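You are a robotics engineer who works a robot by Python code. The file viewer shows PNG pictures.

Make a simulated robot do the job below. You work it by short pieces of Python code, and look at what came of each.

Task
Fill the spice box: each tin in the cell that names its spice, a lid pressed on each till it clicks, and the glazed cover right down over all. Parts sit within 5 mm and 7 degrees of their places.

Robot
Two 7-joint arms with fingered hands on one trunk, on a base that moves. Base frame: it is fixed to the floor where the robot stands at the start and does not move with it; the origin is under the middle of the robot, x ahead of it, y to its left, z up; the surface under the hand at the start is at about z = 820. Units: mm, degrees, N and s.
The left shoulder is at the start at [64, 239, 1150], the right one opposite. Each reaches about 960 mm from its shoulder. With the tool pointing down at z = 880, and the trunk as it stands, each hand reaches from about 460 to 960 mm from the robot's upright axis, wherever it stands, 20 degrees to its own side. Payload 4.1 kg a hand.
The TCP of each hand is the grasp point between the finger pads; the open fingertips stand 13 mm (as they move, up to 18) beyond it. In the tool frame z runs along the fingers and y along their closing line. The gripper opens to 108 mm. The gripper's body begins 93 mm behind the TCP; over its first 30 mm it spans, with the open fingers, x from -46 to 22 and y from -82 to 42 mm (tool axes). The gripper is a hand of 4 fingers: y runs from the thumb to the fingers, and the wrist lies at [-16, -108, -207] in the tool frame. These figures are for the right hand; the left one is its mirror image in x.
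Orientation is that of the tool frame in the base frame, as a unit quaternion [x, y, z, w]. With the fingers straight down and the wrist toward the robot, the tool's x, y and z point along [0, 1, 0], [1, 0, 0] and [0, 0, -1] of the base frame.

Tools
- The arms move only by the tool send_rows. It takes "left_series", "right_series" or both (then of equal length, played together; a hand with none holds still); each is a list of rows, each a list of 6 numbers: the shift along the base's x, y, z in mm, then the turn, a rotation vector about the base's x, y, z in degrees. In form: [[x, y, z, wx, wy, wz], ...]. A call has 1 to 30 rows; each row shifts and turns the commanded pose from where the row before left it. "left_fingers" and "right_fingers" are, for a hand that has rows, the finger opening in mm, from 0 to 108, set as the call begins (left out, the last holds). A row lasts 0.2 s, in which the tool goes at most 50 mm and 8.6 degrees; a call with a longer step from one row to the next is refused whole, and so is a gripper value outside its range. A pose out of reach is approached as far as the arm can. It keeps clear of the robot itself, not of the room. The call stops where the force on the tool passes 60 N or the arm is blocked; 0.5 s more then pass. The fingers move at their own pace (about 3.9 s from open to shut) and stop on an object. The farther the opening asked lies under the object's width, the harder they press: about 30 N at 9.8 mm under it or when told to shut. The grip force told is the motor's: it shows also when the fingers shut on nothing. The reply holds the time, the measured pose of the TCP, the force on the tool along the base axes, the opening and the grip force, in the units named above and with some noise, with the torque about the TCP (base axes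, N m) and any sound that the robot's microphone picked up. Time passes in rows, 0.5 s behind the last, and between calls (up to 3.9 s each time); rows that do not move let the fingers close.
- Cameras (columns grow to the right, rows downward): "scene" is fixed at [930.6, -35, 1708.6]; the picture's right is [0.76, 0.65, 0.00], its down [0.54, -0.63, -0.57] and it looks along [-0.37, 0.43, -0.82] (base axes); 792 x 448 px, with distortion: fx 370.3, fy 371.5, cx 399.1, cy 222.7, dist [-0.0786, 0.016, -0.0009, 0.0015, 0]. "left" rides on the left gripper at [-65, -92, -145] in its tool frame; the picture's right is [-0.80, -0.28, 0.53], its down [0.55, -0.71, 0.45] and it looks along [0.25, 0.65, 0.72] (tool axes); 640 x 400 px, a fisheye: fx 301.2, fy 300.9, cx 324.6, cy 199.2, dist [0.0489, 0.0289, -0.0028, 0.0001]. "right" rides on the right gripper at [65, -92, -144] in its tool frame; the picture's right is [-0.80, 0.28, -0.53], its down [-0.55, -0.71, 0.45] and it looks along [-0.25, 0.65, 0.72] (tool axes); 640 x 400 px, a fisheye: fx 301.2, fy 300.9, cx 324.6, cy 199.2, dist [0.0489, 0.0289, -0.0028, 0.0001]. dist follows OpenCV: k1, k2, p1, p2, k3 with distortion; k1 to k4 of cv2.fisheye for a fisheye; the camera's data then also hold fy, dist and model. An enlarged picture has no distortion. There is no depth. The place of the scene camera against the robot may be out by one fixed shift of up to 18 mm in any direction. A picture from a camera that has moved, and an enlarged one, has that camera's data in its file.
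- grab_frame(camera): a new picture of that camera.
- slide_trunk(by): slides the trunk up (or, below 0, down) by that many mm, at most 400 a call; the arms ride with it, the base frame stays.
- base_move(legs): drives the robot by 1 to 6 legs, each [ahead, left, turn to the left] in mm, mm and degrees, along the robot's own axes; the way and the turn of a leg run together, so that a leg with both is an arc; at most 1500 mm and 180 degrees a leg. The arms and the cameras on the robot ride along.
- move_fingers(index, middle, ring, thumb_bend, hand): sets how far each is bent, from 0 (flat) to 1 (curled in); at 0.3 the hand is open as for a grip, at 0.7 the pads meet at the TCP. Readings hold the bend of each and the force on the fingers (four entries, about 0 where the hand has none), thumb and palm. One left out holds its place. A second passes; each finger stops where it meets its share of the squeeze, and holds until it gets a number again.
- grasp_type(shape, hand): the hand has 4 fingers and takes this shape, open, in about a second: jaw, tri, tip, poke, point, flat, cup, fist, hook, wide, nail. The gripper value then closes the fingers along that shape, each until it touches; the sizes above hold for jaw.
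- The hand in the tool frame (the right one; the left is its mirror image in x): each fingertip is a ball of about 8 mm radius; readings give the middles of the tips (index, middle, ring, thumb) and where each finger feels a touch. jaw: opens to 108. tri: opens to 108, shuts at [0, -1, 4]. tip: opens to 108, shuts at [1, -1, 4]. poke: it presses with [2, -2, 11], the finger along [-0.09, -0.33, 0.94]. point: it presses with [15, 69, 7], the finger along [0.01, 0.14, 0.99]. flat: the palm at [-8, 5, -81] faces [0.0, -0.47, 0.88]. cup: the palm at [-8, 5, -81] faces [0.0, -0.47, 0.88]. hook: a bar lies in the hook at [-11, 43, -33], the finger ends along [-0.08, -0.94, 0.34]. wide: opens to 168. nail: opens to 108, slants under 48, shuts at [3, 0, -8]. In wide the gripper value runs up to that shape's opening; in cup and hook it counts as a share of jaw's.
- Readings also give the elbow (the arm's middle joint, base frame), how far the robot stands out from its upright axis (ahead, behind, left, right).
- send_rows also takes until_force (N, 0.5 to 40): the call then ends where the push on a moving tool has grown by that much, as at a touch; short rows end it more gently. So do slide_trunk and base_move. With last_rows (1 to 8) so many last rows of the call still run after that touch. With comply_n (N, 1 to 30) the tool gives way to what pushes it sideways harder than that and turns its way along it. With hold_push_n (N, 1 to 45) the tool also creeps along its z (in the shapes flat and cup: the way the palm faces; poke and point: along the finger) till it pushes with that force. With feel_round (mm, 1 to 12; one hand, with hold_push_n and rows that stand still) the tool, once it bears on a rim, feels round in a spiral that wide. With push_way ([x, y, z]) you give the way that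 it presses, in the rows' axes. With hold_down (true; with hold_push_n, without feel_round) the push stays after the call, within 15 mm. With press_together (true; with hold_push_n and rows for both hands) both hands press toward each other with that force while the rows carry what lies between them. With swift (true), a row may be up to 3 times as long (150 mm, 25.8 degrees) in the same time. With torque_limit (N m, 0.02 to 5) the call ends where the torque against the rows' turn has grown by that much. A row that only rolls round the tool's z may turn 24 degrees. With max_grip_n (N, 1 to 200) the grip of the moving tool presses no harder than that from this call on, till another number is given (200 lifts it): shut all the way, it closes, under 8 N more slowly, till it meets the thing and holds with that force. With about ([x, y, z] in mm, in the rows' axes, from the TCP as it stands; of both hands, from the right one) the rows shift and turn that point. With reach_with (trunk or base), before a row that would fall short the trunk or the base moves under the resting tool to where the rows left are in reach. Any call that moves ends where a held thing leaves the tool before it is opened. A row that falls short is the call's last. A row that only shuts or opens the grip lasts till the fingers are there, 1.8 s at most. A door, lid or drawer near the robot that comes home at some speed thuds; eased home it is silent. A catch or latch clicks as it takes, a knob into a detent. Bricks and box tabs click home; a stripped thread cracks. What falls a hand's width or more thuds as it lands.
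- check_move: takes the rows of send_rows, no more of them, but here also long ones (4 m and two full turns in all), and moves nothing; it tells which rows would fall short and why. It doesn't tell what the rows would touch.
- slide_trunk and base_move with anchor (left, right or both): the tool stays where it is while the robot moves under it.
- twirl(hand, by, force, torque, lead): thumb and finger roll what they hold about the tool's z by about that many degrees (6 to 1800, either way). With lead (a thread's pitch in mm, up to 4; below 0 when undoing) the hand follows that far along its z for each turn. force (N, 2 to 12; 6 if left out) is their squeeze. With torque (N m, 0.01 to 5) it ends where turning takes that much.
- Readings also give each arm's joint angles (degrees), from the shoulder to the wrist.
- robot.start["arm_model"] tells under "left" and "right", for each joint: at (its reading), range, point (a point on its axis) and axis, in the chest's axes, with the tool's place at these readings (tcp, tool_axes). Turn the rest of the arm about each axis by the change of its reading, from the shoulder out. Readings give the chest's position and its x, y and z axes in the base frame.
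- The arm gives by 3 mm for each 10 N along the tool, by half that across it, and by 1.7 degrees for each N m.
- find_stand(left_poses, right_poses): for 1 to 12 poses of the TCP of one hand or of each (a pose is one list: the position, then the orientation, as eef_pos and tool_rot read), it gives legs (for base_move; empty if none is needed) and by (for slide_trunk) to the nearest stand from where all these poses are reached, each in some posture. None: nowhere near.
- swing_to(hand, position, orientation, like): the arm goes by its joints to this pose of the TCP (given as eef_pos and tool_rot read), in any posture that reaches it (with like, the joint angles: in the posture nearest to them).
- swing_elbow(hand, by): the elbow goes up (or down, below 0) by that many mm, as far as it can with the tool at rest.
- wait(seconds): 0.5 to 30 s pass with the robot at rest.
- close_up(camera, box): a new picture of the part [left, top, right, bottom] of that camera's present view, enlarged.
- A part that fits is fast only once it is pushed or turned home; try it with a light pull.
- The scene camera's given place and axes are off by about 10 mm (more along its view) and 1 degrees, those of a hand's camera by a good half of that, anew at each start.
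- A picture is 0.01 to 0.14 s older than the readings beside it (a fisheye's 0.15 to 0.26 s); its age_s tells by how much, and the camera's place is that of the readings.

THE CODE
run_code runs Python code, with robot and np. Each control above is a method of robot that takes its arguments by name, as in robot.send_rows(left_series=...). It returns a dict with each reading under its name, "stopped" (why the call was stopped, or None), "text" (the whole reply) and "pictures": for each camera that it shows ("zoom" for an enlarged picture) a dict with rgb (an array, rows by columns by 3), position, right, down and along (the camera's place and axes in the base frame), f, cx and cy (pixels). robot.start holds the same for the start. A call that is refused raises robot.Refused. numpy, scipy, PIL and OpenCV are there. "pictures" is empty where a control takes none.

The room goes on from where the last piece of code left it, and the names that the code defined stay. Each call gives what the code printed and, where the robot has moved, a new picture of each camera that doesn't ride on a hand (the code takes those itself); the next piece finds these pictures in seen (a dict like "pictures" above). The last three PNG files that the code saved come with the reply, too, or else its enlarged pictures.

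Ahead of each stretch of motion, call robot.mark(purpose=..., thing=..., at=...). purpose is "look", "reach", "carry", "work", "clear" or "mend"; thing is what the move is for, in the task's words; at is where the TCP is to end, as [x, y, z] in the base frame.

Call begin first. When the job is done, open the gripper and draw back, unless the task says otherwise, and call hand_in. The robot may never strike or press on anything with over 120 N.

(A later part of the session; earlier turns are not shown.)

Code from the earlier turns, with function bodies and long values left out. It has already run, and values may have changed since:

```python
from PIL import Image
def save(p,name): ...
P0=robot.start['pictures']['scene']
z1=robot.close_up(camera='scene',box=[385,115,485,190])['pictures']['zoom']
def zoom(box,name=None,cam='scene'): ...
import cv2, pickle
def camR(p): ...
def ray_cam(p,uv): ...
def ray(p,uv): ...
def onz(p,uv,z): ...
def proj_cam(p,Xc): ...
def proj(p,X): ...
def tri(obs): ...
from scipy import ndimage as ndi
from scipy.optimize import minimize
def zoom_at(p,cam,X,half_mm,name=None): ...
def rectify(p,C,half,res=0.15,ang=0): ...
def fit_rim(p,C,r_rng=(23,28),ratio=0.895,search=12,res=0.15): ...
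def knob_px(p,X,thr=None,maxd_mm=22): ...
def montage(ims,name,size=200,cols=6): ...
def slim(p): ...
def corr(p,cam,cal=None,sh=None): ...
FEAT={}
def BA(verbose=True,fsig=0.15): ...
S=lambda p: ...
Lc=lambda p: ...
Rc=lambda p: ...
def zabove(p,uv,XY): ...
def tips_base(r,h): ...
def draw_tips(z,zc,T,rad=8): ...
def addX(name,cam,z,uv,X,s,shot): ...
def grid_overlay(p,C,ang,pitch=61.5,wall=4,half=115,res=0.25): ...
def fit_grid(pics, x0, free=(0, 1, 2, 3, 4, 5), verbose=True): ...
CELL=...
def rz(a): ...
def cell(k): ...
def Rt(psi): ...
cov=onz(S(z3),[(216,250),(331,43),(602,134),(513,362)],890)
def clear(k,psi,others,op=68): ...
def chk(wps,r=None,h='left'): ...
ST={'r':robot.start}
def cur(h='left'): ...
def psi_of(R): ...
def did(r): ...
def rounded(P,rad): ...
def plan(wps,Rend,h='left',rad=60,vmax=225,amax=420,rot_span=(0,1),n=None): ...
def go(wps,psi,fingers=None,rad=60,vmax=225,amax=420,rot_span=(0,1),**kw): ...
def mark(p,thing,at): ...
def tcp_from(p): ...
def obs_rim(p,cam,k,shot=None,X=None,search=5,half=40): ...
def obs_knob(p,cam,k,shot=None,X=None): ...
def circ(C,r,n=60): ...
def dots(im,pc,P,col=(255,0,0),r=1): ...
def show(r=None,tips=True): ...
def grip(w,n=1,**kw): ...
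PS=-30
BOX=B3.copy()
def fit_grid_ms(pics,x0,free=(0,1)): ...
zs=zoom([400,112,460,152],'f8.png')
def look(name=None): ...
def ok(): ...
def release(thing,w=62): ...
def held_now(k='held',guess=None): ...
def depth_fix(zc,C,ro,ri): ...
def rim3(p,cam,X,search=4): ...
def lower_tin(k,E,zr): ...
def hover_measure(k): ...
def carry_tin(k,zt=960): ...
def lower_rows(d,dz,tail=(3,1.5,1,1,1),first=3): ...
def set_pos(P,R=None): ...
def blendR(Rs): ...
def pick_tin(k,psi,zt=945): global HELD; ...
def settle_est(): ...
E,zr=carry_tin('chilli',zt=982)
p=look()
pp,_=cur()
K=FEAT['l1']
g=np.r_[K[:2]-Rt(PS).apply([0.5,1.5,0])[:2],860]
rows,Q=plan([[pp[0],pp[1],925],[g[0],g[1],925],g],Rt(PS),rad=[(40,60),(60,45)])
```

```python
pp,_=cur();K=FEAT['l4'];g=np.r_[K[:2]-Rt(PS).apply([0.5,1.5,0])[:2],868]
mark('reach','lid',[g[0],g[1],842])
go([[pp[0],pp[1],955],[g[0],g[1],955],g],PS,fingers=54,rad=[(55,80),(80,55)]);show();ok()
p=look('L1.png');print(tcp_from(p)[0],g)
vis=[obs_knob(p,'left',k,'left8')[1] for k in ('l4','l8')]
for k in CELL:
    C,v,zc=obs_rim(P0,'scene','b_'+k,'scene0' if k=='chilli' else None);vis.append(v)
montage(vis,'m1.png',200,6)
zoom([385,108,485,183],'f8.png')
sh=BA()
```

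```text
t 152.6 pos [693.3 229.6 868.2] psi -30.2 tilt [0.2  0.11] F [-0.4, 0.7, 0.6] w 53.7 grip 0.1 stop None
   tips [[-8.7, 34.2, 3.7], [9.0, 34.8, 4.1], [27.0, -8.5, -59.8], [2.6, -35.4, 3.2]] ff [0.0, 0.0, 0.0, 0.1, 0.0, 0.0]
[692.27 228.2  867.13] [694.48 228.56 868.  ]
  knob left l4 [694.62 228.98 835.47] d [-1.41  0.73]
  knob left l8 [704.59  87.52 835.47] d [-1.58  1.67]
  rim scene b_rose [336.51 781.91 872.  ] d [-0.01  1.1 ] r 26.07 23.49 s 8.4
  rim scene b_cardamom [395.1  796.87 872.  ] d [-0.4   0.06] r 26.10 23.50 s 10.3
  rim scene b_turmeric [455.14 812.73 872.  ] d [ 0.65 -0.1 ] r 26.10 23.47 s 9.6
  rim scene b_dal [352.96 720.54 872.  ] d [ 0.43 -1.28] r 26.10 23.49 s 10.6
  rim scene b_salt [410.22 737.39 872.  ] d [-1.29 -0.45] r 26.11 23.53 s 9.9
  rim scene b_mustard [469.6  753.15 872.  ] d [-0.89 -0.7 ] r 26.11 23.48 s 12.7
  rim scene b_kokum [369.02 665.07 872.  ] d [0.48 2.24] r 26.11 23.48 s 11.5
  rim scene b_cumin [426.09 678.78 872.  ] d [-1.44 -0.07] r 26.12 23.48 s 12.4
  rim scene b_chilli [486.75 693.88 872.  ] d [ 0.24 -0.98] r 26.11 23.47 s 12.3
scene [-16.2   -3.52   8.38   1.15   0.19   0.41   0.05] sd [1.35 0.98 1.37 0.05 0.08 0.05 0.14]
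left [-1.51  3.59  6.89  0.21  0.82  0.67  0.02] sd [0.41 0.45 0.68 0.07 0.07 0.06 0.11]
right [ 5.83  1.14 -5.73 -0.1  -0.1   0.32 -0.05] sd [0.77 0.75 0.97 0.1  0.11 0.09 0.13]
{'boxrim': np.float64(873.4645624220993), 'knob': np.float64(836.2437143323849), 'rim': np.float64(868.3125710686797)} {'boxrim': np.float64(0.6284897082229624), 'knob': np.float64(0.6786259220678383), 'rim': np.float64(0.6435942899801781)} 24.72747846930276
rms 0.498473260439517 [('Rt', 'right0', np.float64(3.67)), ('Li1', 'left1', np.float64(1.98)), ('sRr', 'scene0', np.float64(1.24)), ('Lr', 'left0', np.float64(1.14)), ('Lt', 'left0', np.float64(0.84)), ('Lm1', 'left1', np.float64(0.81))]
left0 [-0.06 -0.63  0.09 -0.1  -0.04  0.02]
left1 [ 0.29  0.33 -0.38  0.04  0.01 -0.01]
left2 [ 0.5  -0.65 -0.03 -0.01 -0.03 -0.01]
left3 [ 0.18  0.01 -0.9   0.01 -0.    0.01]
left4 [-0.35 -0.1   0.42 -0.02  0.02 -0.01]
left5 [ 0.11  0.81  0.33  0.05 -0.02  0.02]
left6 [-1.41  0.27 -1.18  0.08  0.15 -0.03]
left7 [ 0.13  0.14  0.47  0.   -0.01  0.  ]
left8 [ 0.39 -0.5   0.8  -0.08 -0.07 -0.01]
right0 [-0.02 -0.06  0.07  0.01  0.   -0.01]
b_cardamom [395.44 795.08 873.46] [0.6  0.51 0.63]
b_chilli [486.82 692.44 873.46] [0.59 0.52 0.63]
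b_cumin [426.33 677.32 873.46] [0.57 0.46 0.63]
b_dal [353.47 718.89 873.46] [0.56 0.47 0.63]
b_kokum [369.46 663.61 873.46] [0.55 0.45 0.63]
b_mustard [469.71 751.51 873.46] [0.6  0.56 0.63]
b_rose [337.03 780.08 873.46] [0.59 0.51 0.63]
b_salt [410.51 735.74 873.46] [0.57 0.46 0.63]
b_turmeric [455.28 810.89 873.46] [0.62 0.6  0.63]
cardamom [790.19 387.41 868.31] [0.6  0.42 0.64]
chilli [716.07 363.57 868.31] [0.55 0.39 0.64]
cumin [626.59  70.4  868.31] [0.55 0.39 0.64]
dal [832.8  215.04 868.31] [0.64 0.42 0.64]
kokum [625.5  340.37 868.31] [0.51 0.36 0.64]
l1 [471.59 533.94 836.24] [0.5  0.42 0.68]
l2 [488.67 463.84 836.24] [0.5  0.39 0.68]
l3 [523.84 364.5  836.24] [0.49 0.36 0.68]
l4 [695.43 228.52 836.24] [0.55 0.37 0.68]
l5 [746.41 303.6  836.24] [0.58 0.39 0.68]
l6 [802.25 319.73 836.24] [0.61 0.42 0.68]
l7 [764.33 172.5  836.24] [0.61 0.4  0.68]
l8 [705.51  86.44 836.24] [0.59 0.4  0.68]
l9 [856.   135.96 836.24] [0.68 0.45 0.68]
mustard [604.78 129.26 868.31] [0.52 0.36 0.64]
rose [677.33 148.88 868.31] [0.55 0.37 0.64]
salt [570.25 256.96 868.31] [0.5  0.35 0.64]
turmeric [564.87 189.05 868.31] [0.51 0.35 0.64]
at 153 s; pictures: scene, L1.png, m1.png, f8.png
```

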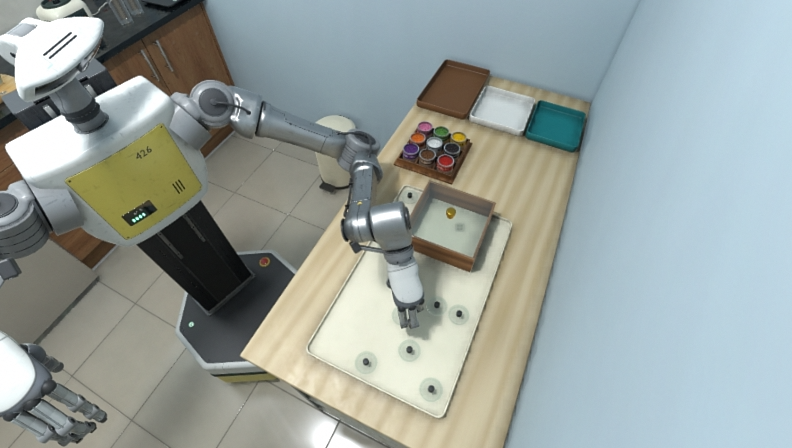

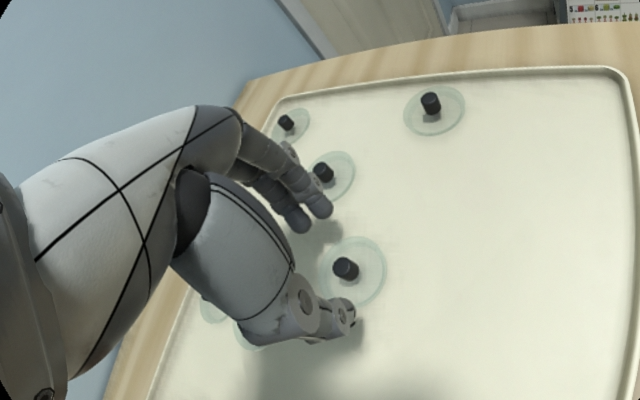

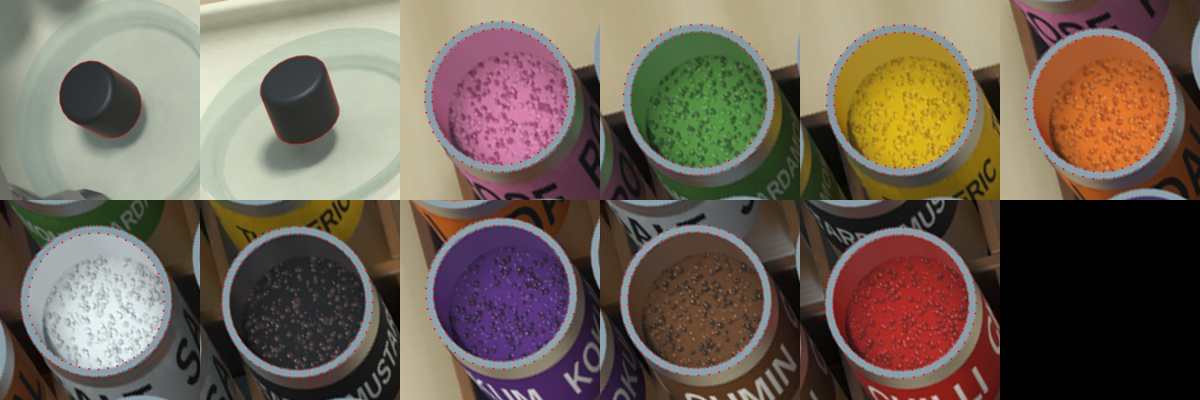

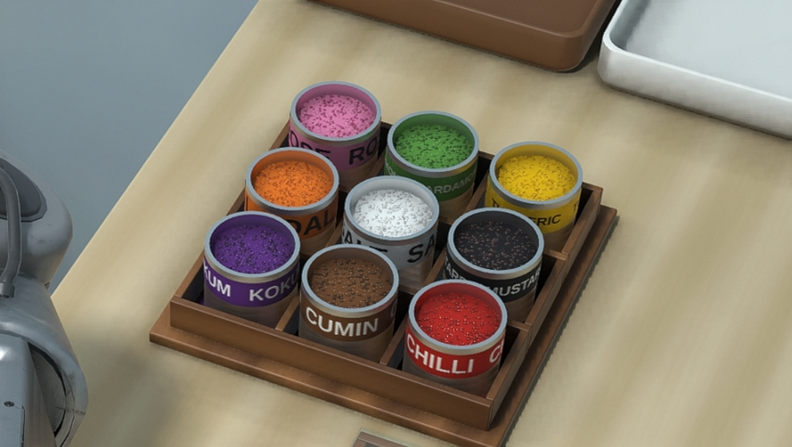

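```python
BOX,s=fit_grid([S(zs),S(z1)],BOX+[0.2,-1.3,1.2,0,0,0],free=(0,1,3,4));print(BOX)
def knob_rel(k):
    p=look();pc,Rc_=tcp_from(p);zt=(pc[2]+cur()[0][2])/2
    X=FEAT[k].copy();X[2]+=pc[2]-zt
    C,v,zc=obs_knob(p,'left',k,X=X)
    return C-pc,v
rel,v=knob_rel('l4');print(rel)
KOFF=np.array([0.3,1.5,0])
d=rel[:2]-Rt(PS).apply(KOFF)[:2];dz=-rel[2]-5.5;print(d,dz)
did(robot.send_rows(left_series=lower_rows(d*0.9,dz,tail=(3,1.5,1),first=4),left_fingers=24,until_force=2));show()
grip(0,max_grip_n=8);show()
p=look('L1.png');print(tcp_from(p)[0])
zl=Lc(zoom_at(Lc(p),'left',FEAT['l4']-[0,0,7],40,'f7.png'))
zoom_at(S(P0),'scene',FEAT['l4']+[0,0,20],60,'f8.png');
```

```text
[411.64 736.56 847.04  15.15  60.95   4.88]
  knob left l4 [694.52 229.24 835.71] d [-0.91  0.71]
[  2.25   1.03 -31.42]
[0.8  1.52] 25.922167829705813
t 154.8 pos [695.  232.6 845.9] psi -30.2 tilt [0.2  0.11] F [0.4, -0.4, 0.5] w 23.2 grip 0.0 stop stopped in row 8 (left hand): the force on the tool changed by as much as was asked; the commanded pose now lies on the row's line, as far along as the tool got
   tips [[-8.5, 19.6, 4.2], [9.4, 19.3, 3.5], [27.0, -8.5, -59.8], [1.0, -20.4, 3.2]] ff [0.0, 0.1, 0.0, 0.0, 0.0, 0.0]
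   extra {'stopped in row 8 (left hand)': "the force on the tool changed by as much as was asked; the commanded pose now lies on the row's line, as far along as the tool got"}
t 156.5 pos [695.1 232.6 846.1] psi -30.2 tilt [0.2  0.11] F [0.2, 0.3, 0.5] w 7.3 grip 5.7 stop None
   tips [[-8.8, 15.4, 3.7], [9.6, 6.7, 2.8], [26.8, -8.6, -65.4], [-1.0, -9.2, 3.3]] ff [3.7, 1.4, 0.0, 0.0, 3.3, 0.0]
   extra {'left_mean force': [0.11, 0.11, 0.45], 'left_touch': [[-6.6, 10.1, 4.0], [2.5, 5.4, 3.5], None, [-1.4, -2.0, 4.1]], 'right_mean force': [0.1, 0.07, 0.08]}
[694.6  230.92 845.63]
at 157 s; pictures: scene, L1.png, f7.png, f8.png
```

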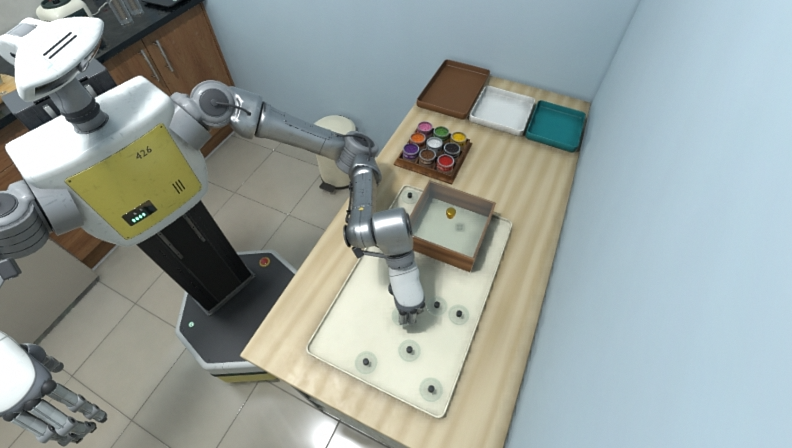

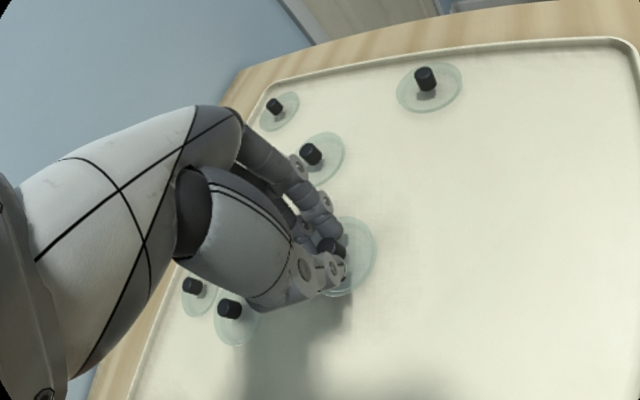

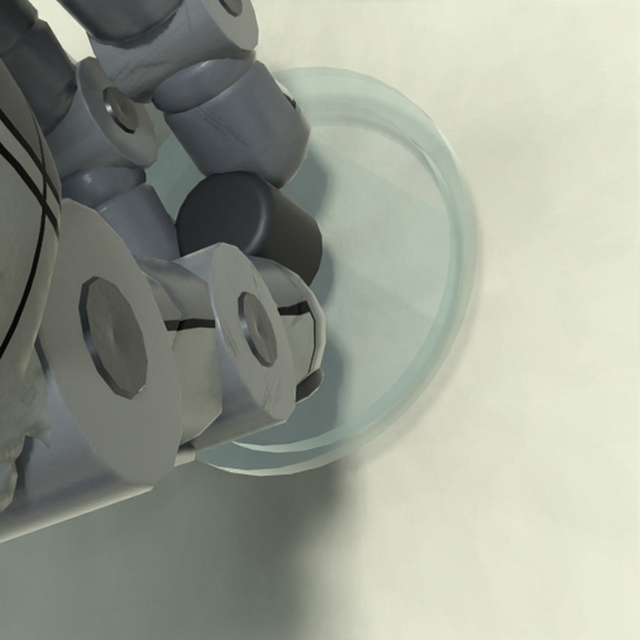

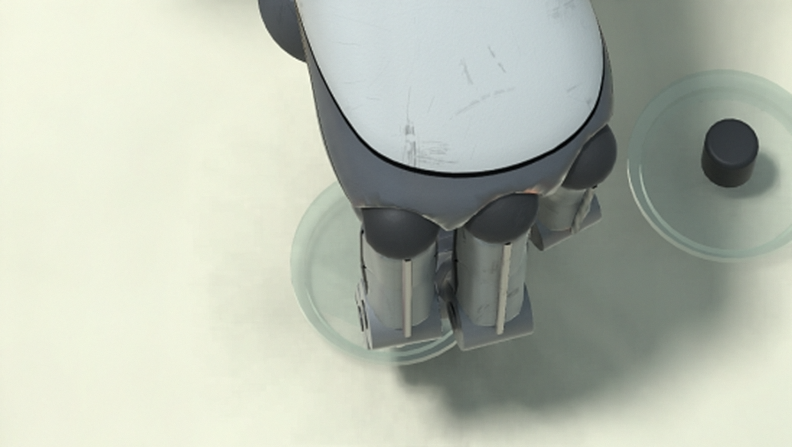

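```python
pc,Rc_=tcp_from(p)
for k in ('l8','l7','l5','l9'): obs_knob(p,'left',k)
def fit_circle(zc,C,r0,search=5,free_r=True,res=0.1,mask_fn=None,sig=(3.,1.5),sign=0):
    half=r0+search+4;im=rectify(zc,C,half,res).astype(np.float32);n=im.shape[0]
    th=np.linspace(0,2*np.pi,240,endpoint=False);ct,st=np.cos(th),np.sin(th)
    if mask_fn is not None: m=mask_fn(th);ct,st=ct[m],st[m]
    def grads(s): return [np.stack([ndi.gaussian_filter(im[...,k],s,order=o) for k in range(3)],-1)*s for o in ((0,1),(1,0))]
    def sc(G,cx,cy,r):
        u=((n-1)/2+(np.atleast_1d(cx)[:,None]+r*ct)/res).astype(np.float32);v=((n-1)/2-(np.atleast_1d(cy)[:,None]+r*st)/res).astype(np.float32)
        gx=cv2.remap(G[0],u,v,cv2.INTER_LINEAR);gy=cv2.remap(G[1],u,v,cv2.INTER_LINEAR)
        gr=gx*ct[None,:,None]-gy*st[None,:,None];gt=gx*st[None,:,None]+gy*ct[None,:,None]
        g=np.linalg.norm(gr,axis=2) if sign==0 else np.maximum(0,sign*gr.sum(2)/1.7)
        return np.sqrt(np.clip(g-1.5*np.linalg.norm(gt,axis=2),0,12)).mean(1)
    G=grads(sig[0]);cs=np.arange(-search,search+.01,0.3);CX,CY=[a.ravel() for a in np.meshgrid(cs,cs)]
    s=sc(G,CX,CY,r0);i=s.argmax();x=np.array([CX[i],CY[i],r0])
    for sg in sig:
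        G=grads(sg);m=3 if free_r else 2
        o=minimize(lambda y:-sc(G,y[0],y[1],y[2] if free_r else r0)[0],x[:m],method='Nelder-Mead',options=dict(initial_simplex=np.vstack([x[:m],x[:m]+0.2*np.eye(m)]),xatol=0.005,fatol=1e-5));x[:m]=o.x
    vis=im.astype(np.uint8).copy()
    for a in th[::5]: cv2.circle(vis,(int(round((n-1)/2+(x[0]+x[2]*np.cos(a))/res)),int(round((n-1)/2-(x[1]+x[2]*np.sin(a))/res))),2,(255,0,0),-1)
    return np.array([C[0]+x[0],C[1]+x[1],C[2]]),x[2],-o.fun,vis
Cl,rl,s,v=fit_circle(zl,FEAT['l4']-[0,0,7],26.1,sign=1);print(Cl,rl,s,'tool',Rc_.inv().apply(Cl-pc))
X=zabove(zl,(222,222),Cl);print('knob top',X,Rc_.inv().apply(X-pc))
im=np.asarray(zl['rgb']).astype(np.uint8).copy();dots(im,zl,circ(Cl,rl));dots(im,zl,circ(Cl,7,30),(0,255,0));dots(im,zl,circ(Cl+[0,0,14],7,30),(0,255,0))
zz=dict(zl);zz['rgb']=im;im=draw_tips(zz,zl,pc+Rc_.apply(np.array(ST['r']['left_fingertips'])[[0,1,3]]))
montage([im,v],'m1.png',640,2)
```

```text
knob left l8 [706.64  85.31 836.24] d [ 1.13 -1.13]
  knob left l7 [765.87 172.08 836.24] d [ 1.54 -0.42]
  knob left l5 [745.95 303.15 836.24] d [-0.46 -0.45]
  knob left l9 [858.27 135.08 836.24] d [ 2.27 -0.88]
[698.62 226.26 829.24] 26.094373509213494 1.2775705219779203 tool [-2.03  5.82 16.38]
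knob top [698.62 226.28 842.6 ] [-1.99  5.81  3.03]
at 157 s; pictures: m1.png
```

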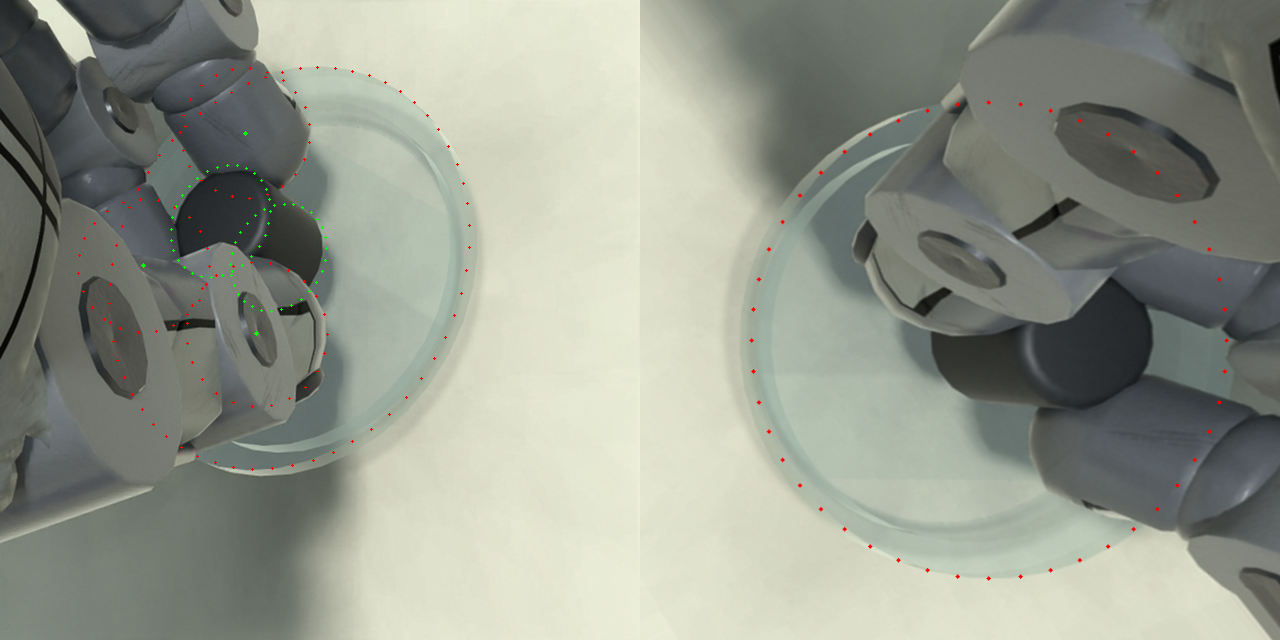

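```python
did(robot.send_rows(left_series=[[0,0,-2,0,0,0],[0,0,-2,0,0,0],[0,0,-1,0,0,0]],until_force=14));show()
p=look();pc,Rc_=tcp_from(p);print(pc)
zl=Lc(zoom_at(Lc(p),'left',FEAT['l4']-[0,0,7],40))
Cl,rl,s,v=fit_circle(zl,FEAT['l4']-[0,0,7],26.1,search=7,sign=1);print(Cl,rl,s,'tool',Rc_.inv().apply(Cl-pc))
for k in ('l8','l7','l5','l9'): obs_knob(p,'left',k)
im=np.asarray(zl['rgb']).astype(np.uint8).copy();dots(im,zl,circ(Cl,rl));dots(im,zl,circ(Cl,6.5,30),(0,255,0));dots(im,zl,circ(Cl+[0,0,13.4],6.5,30),(0,255,0))
montage([im,v],'m1.png',640,2)
```

```text
t 157.6 pos [695.8 231.7 844.4] psi -30.2 tilt [ 0.31 -0.08] F [-2.7, 0.3, 9.4] w 6.1 grip 7.7 stop None
   tips [[-10.3, 15.0, 4.4], [10.1, 5.0, 2.8], [26.7, -4.7, -69.6], [-1.0, -9.2, 3.3]] ff [6.6, 1.0, 0.0, 0.0, 10.9, 0.0]
   extra {'left_touch': [[-6.9, 12.9, 5.5], [3.4, 5.1, 3.0], None, [-4.3, -8.2, 6.9]]}
[694.37 231.44 843.93]
[697.47 226.83 829.24] 26.073854348307407 1.1540012880235309 tool [-2.44  4.95 14.7 ]
  knob left l8 [705.46  87.25 836.24] d [-0.05  0.81]
  knob left l7 [764.11 173.41 836.24] d [-0.23  0.91]
  knob left l5 [744.79 303.66 836.24] d [-1.62  0.06]
  knob left l9 [855.56 136.84 836.24] d [-0.44  0.88]
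at 158 s; pictures: scene, m1.png
```

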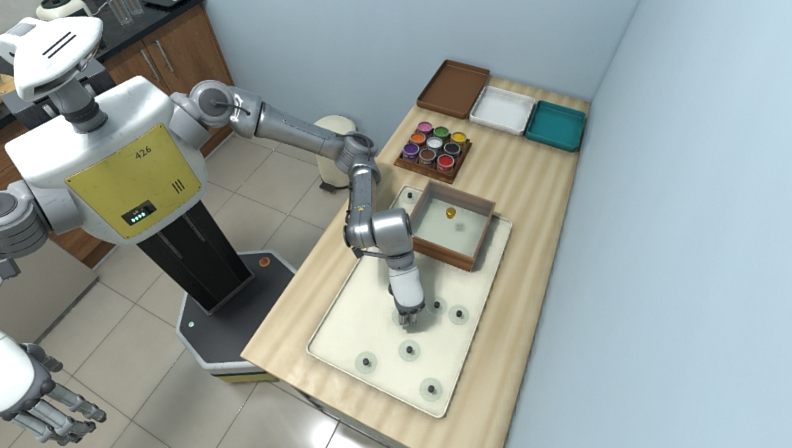

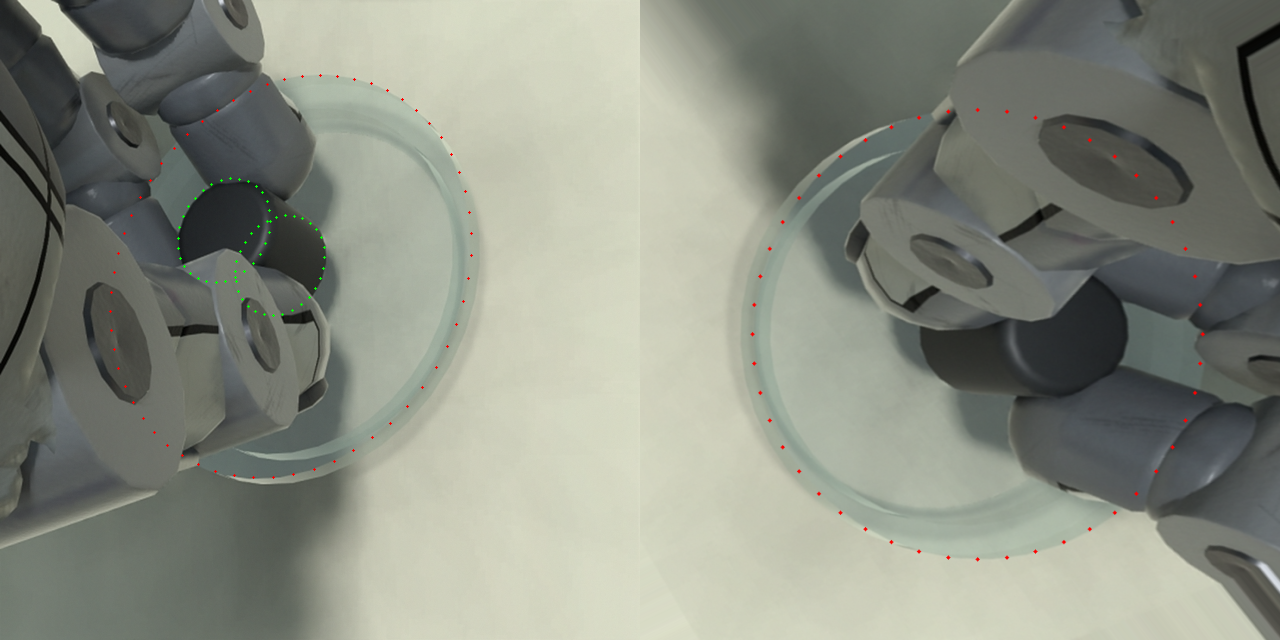

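```python
LID=Rc_.inv().apply(Cl-pc);REF=zl
set_pos((cur()[0]+pc)/2-[0,0,2.8],blendR([cur()[1],Rc_,Rt(PS),Rt(PS)]))
def carry_lid(k,psi,zt=960,zh=904,span=(.15,.85),r0=(55,80)):
    pp,_=cur();c=FEAT['b_'+k][:2]-Rt(psi).apply(LID)[:2]+[0.5,0]
    mark('carry','lid for the '+k+' tin',[c[0],c[1],892])
    go([[pp[0],pp[1],zt],[c[0],c[1],zt],[c[0],c[1],zh]],psi,rad=[r0,(90,min(45,zt-zh-6))],rot_span=span);show();ok()
def lid_measure(k):
    p=look();pc,Rc_=tcp_from(p);T=FEAT['b_'+k]
    zc=Lc(zoom_at(Lc(p),'left',T+[0,0,6],44))
    Ct,ro,ri,s,v1=fit_rim(zc,T,r_rng=(25.6,26.6),ratio=0.9,search=4);Ct2=depth_fix(zc,Ct,ro*24.8/24.73,ri*24.8/24.73)
    Xl=pc+Rc_.apply(LID)
    Cl,rl,s2,v2=fit_circle(zc,Xl,26.1,search=2.5)
    print('  cam tcp',pc,'tin seen',Ct-T,'depth-fixed',Ct2-T,'r %.2f %.2f'%(ro,ri))
    print('  lid pred',Xl,'lid fit - pred',Cl-Xl,'r %.2f s %.2f'%(rl,s2))
    print('  err(pred)',(Xl-Ct)[:2],'err(fit)',(Cl-Ct)[:2],'err(read)',(cur()[0]+cur()[1].apply(LID)-T)[:2])
    im=np.asarray(zc['rgb']).astype(np.uint8).copy();dots(im,zc,circ(Xl,26.1));dots(im,zc,circ(Xl,6.5,30),(0,255,0));dots(im,zc,circ(Xl+[0,0,13.4],6.5,30),(0,255,0));dots(im,zc,circ(Ct,ro),(0,0,255))
    z2=S(zoom_at(S(P0),'scene',T+[0,0,8],44));im2=np.asarray(z2['rgb']).astype(np.uint8).copy();Xs=Xl-(Ct-T);dots(im2,z2,circ(Xs,26.1));dots(im2,z2,circ(T,26.1),(0,0,255));dots(im2,z2,circ(Xs,6.5,20),(0,255,0))
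    montage([im,v2,im2[:,172:619]],'m1.png',560,3)
    return Xl,Cl,Ct,Ct2
carry_lid('turmeric',PS)
Xl,Cl,Ct,Ct2=lid_measure('turmeric')
for k in ('salt','cardamom','kokum'): obs_rim(ST['pic'],'left','b_'+k)
Image.open('m1.png').save('m2.png')
```

```text
t 163.1 pos [451.9 817.7 901.3] psi -30.2 tilt [-0.06  0.1 ] F [-0.1, -0.5, -0.4] w 3.3 grip 5.9 stop None
   tips [[-8.1, 13.9, 3.8], [9.9, 6.0, 2.8], [26.7, -4.7, -69.6], [-1.0, -9.2, 3.3]] ff [5.0, 1.6, 0.0, 0.1, 4.2, 0.0]
   extra {'left_touch': [[-7.0, 9.2, 4.3], [3.0, 4.8, 3.9], None, [-1.5, -2.8, 4.0]]}
  cam tcp [451.24 815.13 900.6 ] tin seen [-0.38  0.06  0.  ] depth-fixed [-0.41  0.06  0.04] r 26.02 23.45
  lid pred [454.3  810.57 885.89] lid fit - pred [-0.72  0.51  0.  ] r 25.85 s 1.89
  err(pred) [-0.6  -0.39] err(fit) [-1.32  0.12] err(read) [-0.34  2.23]
  rim left b_salt [410.06 735.81 873.46] d [-0.46  0.07] r 26.01 23.42 s 15.7
  rim left b_cardamom [395.07 795.06 873.46] d [-0.38 -0.01] r 26.05 23.44 s 17.5
  rim left b_kokum [369.01 663.88 873.46] d [-0.45  0.26] r 25.95 23.34 s 19.0
at 163 s; pictures: scene, m1.png, m2.png
```

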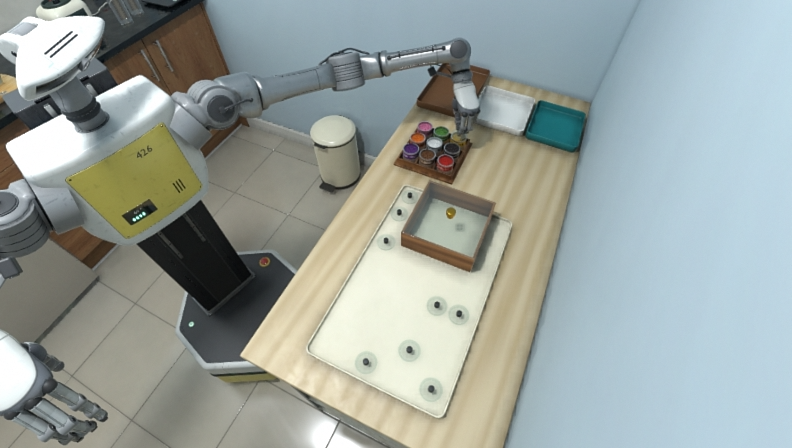

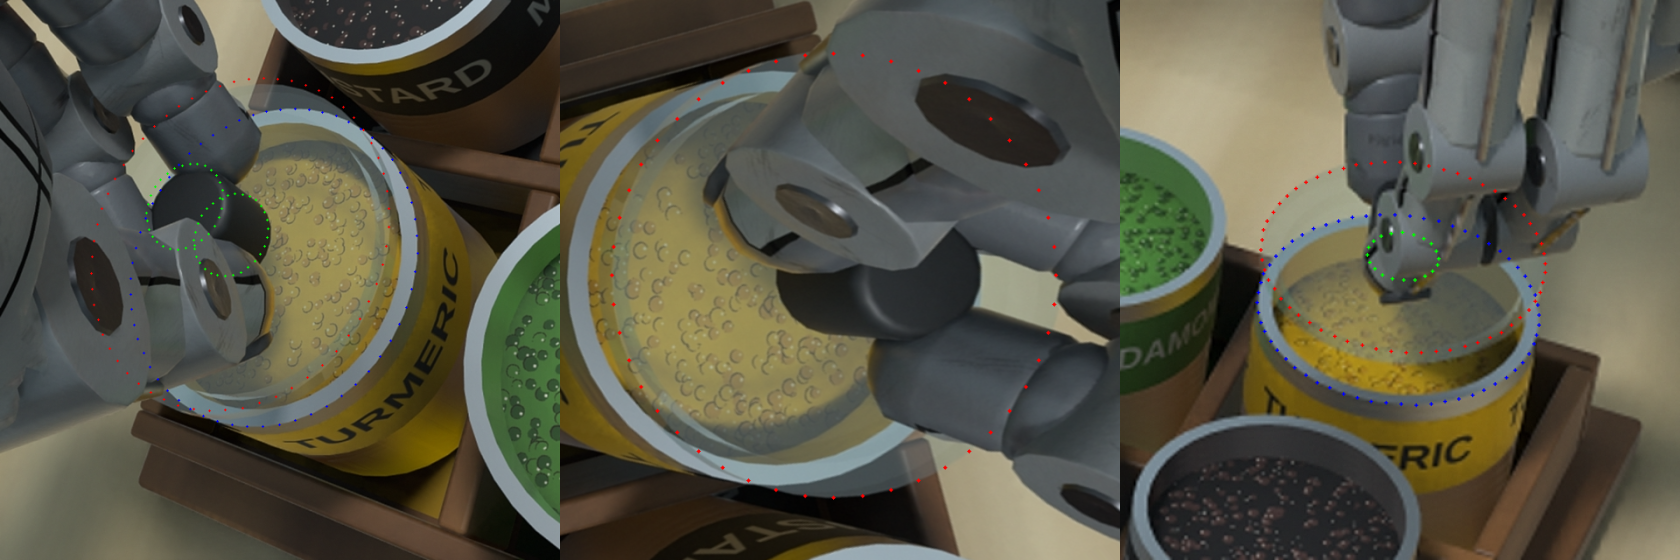

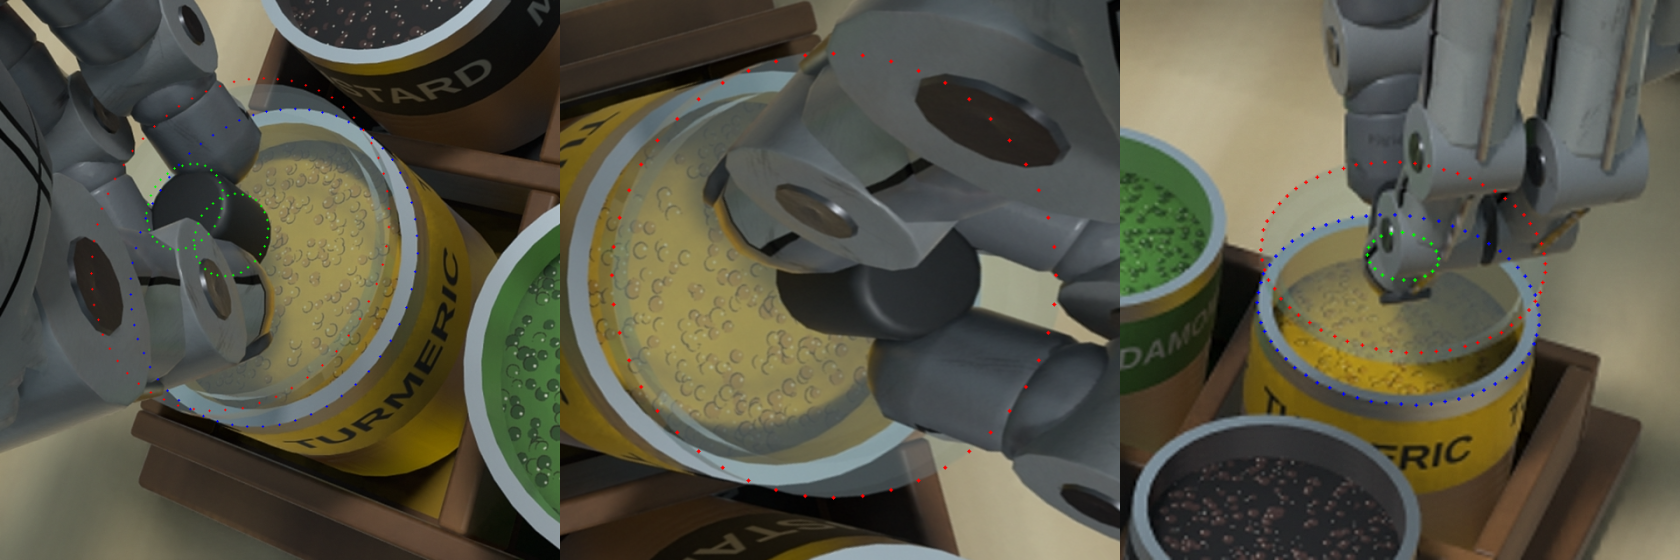

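```python
pp,_=cur();mark('work','press lid on the turmeric tin',[pp[0]+.6,pp[1]-.3,891])
rows=[[0.6,-0.3,-2,0,0,0]]+[[0,0,-2.5,0,0,0]]*2+[[0,0,-2,0,0,0]]*4+[[0,0,-1,0,0,0]]*2
r=did(robot.send_rows(left_series=rows,until_force=20));show();print(r['text'][-400:])
Xl,Cl,Ct,Ct2=lid_measure('turmeric')
```

```text
t 165.4 pos [452.8 814.  890.3] psi -30.3 tilt [0.45 0.13] F [1.2, 1.0, 10.8] w 4.8 grip 7.7 stop None
   tips [[-8.1, 13.9, 3.8], [9.9, 4.2, 3.4], [26.7, -4.7, -69.6], [-1.0, -9.2, 3.3]] ff [12.2, 1.7, 0.1, 0.0, 8.0, 0.0]
   extra {'left_touch': [[-6.3, 11.7, 8.2], [3.2, 4.8, 2.9], None, [-3.4, -5.8, 5.2]]}
ngles: [81.5, 92.5, -48.6, 124.2, -91.5, 82.9, -125.4]
right_elbow: [212.1, -580.6, 1280.5]
left joints allow a turn about the tool's z of: [10.0, -200.0]
trunk travel left (down, up): [-659.0, 281.0]
robot x, y, heading: [0.2, -2.0, -0.1]
stands out: [560.0, 289.0, 942.0, 655.0]
chest position: [1.5, 0.7, 1153.7]
chest axes: [[1.0, -0.0001, -0.0021], [0.0001, 1.0, 0.0001], [0.0021, -0.0001, 1.0]]
  cam tcp [452.46 812.66 889.45] tin seen [-1.36 -1.93  0.  ] depth-fixed [-0.11 -1.9  -1.77] r 25.72 23.18
  lid pred [455.58 808.05 874.76] lid fit - pred [-2.56  0.88  0.  ] r 25.56 s 2.27
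  err(pred) [ 1.65 -0.91] err(fit) [-0.91 -0.03] err(read) [ 0.68 -1.46]
at 165 s; pictures: scene, m1.png
```

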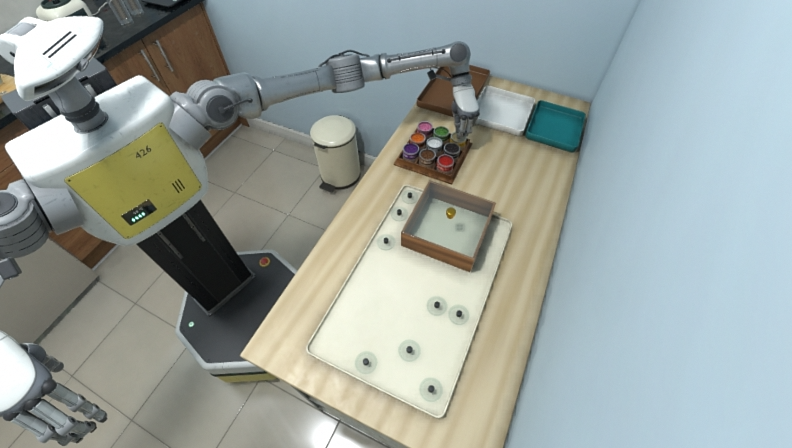

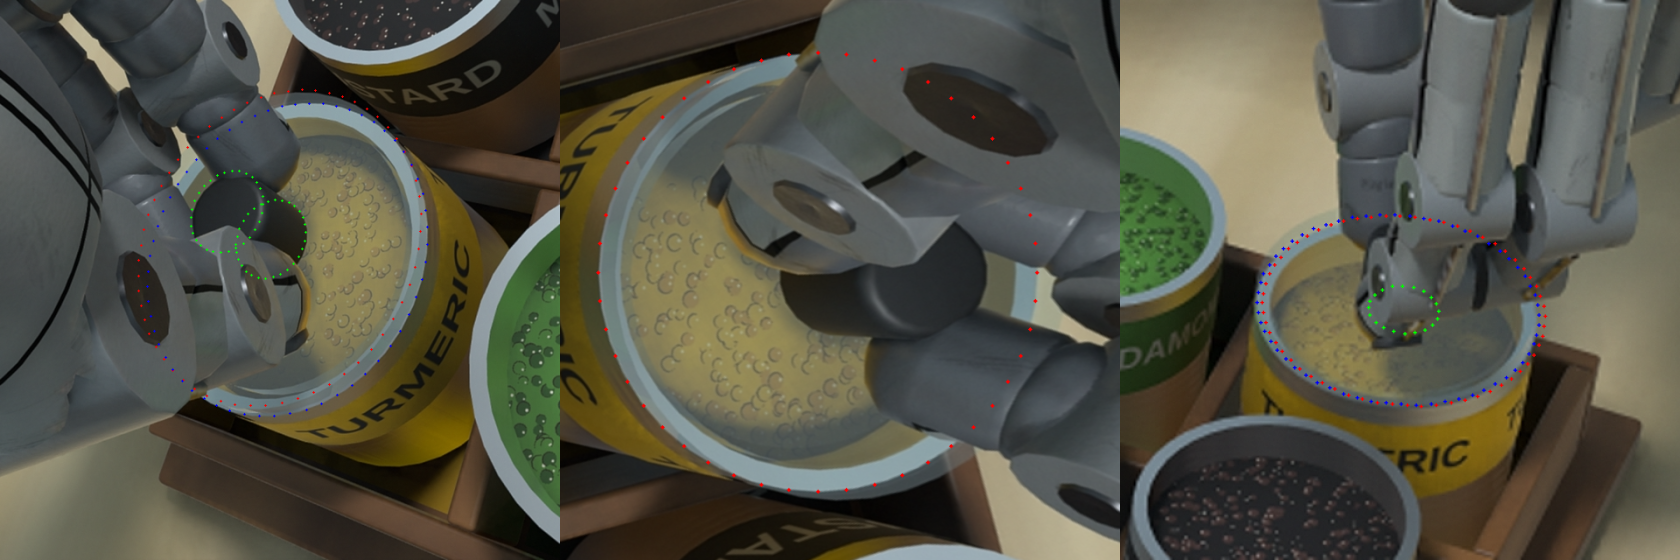

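```python
print(r['text'][:700])
r=did(robot.send_rows(left_series=[[0,0.2,-2,0,0,0]]*3,until_force=16));show()
Xl,Cl,Ct,Ct2=lid_measure('turmeric')
```

```text
time: 165.4
left_eef_pos: [452.8, 814.0, 890.3]
left_tool_rot: [0.867, 0.498, 0.004, 0.001]
left_force: [1.2, 1.0, 10.8]
left_ft_torque: [-0.1, 0.0, 0.0]
left_gripper_width: 4.8
left_finger_force: 7.7
left_shape: tri
left_bend: [0.65, 0.71, 1.0, 0.68]
left_finger forces: [12.2, 1.7, 0.1, 0.0, 8.0, 0.0]
left_fingertips: [[-8.1, 13.9, 3.8], [9.9, 4.2, 3.4], [26.7, -4.7, -69.6], [-1.0, -9.2, 3.3]]
left_touch: [[-6.3, 11.7, 8.2], [3.2, 4.8, 2.9], -, [-3.4, -5.8, 5.2]]
left_joint angles: [16.1, 76.6, 11.6, 48.0, 96.9, -86.6, -67.4]
left_elbow: [160.4, 606.2, 1083.9]
right_eef_pos: [478.7, -278.0, 1136.4]
right_tool_rot: [0.707, 0.707, -0.001, 0.0]
right_force: [1.0, 0.5, -0.3]
right_ft_torque: [-
t 166.5 pos [453.6 815.9 889.7] psi -30.2 tilt [0.45 0.13] F [-0.2, 1.5, 17.4] w 5.5 grip 7.8 stop None
   tips [[-9.6, 14.1, 3.4], [10.0, 5.3, 2.9], [26.7, -4.7, -69.6], [-1.0, -9.2, 3.3]] ff [9.9, 1.5, 0.0, 0.1, 18.8, 0.0]
   extra {'left_touch': [[-6.7, 11.9, 6.6], [3.1, 5.7, 3.2], None, [-4.3, -9.1, 9.0]], 'heard': 'snap'}
  cam tcp [453.53 813.3  889.79] tin seen [ 0.31 -1.4   0.  ] depth-fixed [ 0.61 -1.39 -0.43] r 25.94 23.38
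  lid pred [456.7  808.71 875.11] lid fit - pred [-1.4   0.71  0.  ] r 26.27 s 1.99
  err(pred) [ 1.11 -0.78] err(fit) [-0.29 -0.07] err(read) [1.49 0.44]
at 166 s; pictures: scene, m1.png
```

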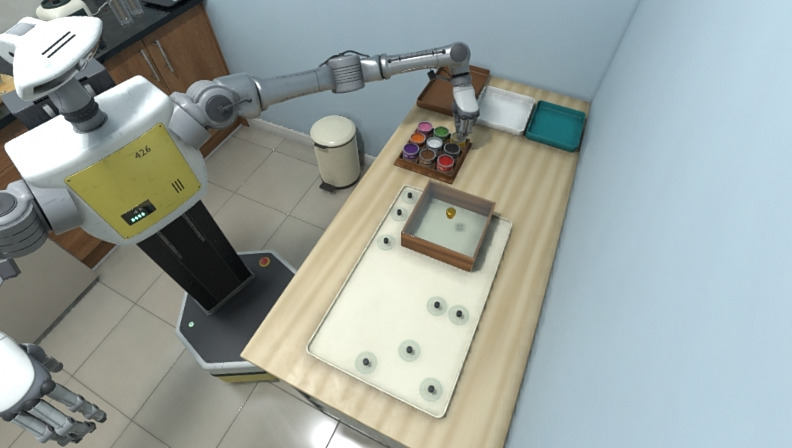

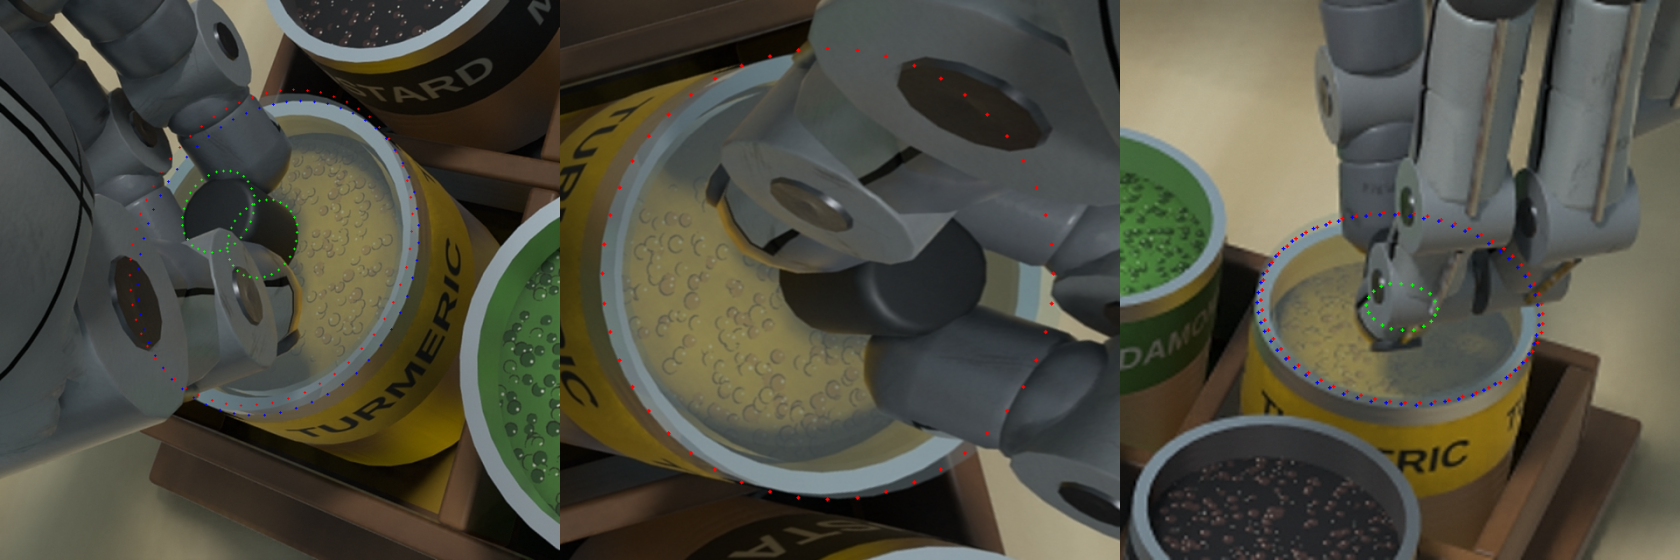

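```python
mark('work','light pull on the turmeric lid',[453,815,895])
did(robot.send_rows(left_series=[[0,0,5,0,0,0],[0,0,6,0,0,0],[0,0,4,0,0,0],[0,0,1.5,0,0,0]]));show()
T=FEAT['b_turmeric']
C,ro,ri,s,v,zc=rim3(P0,'scene',T,search=6);print(C-T,ro,zabove(zc,proj(zc,C)[0],T)-T)
im=np.asarray(zc['rgb']).astype(np.uint8).copy();dots(im,zc,circ(T,26.1),(0,0,255));Image.fromarray(im).save('f7.png')
```

```text
t 167.7 pos [453.7 815.8 895.2] psi -30.3 tilt [0.26 0.01] F [-0.2, 0.1, -0.6] w 2.2 grip 5.5 stop None
   tips [[-8.9, 14.8, 4.9], [10.1, 4.2, 3.6], [26.7, -4.7, -69.6], [-1.0, -9.2, 3.3]] ff [4.6, 1.7, 0.1, 0.1, 4.1, 0.0]
   extra {'left_touch': [[-7.4, 9.9, 4.5], [2.5, 5.1, 3.1], None, [-2.5, -1.7, 4.4]]}
[-1.71  3.74  0.  ] 26.16543274620379 [0.23 0.13 3.51]
at 168 s; pictures: scene, f7.png
```

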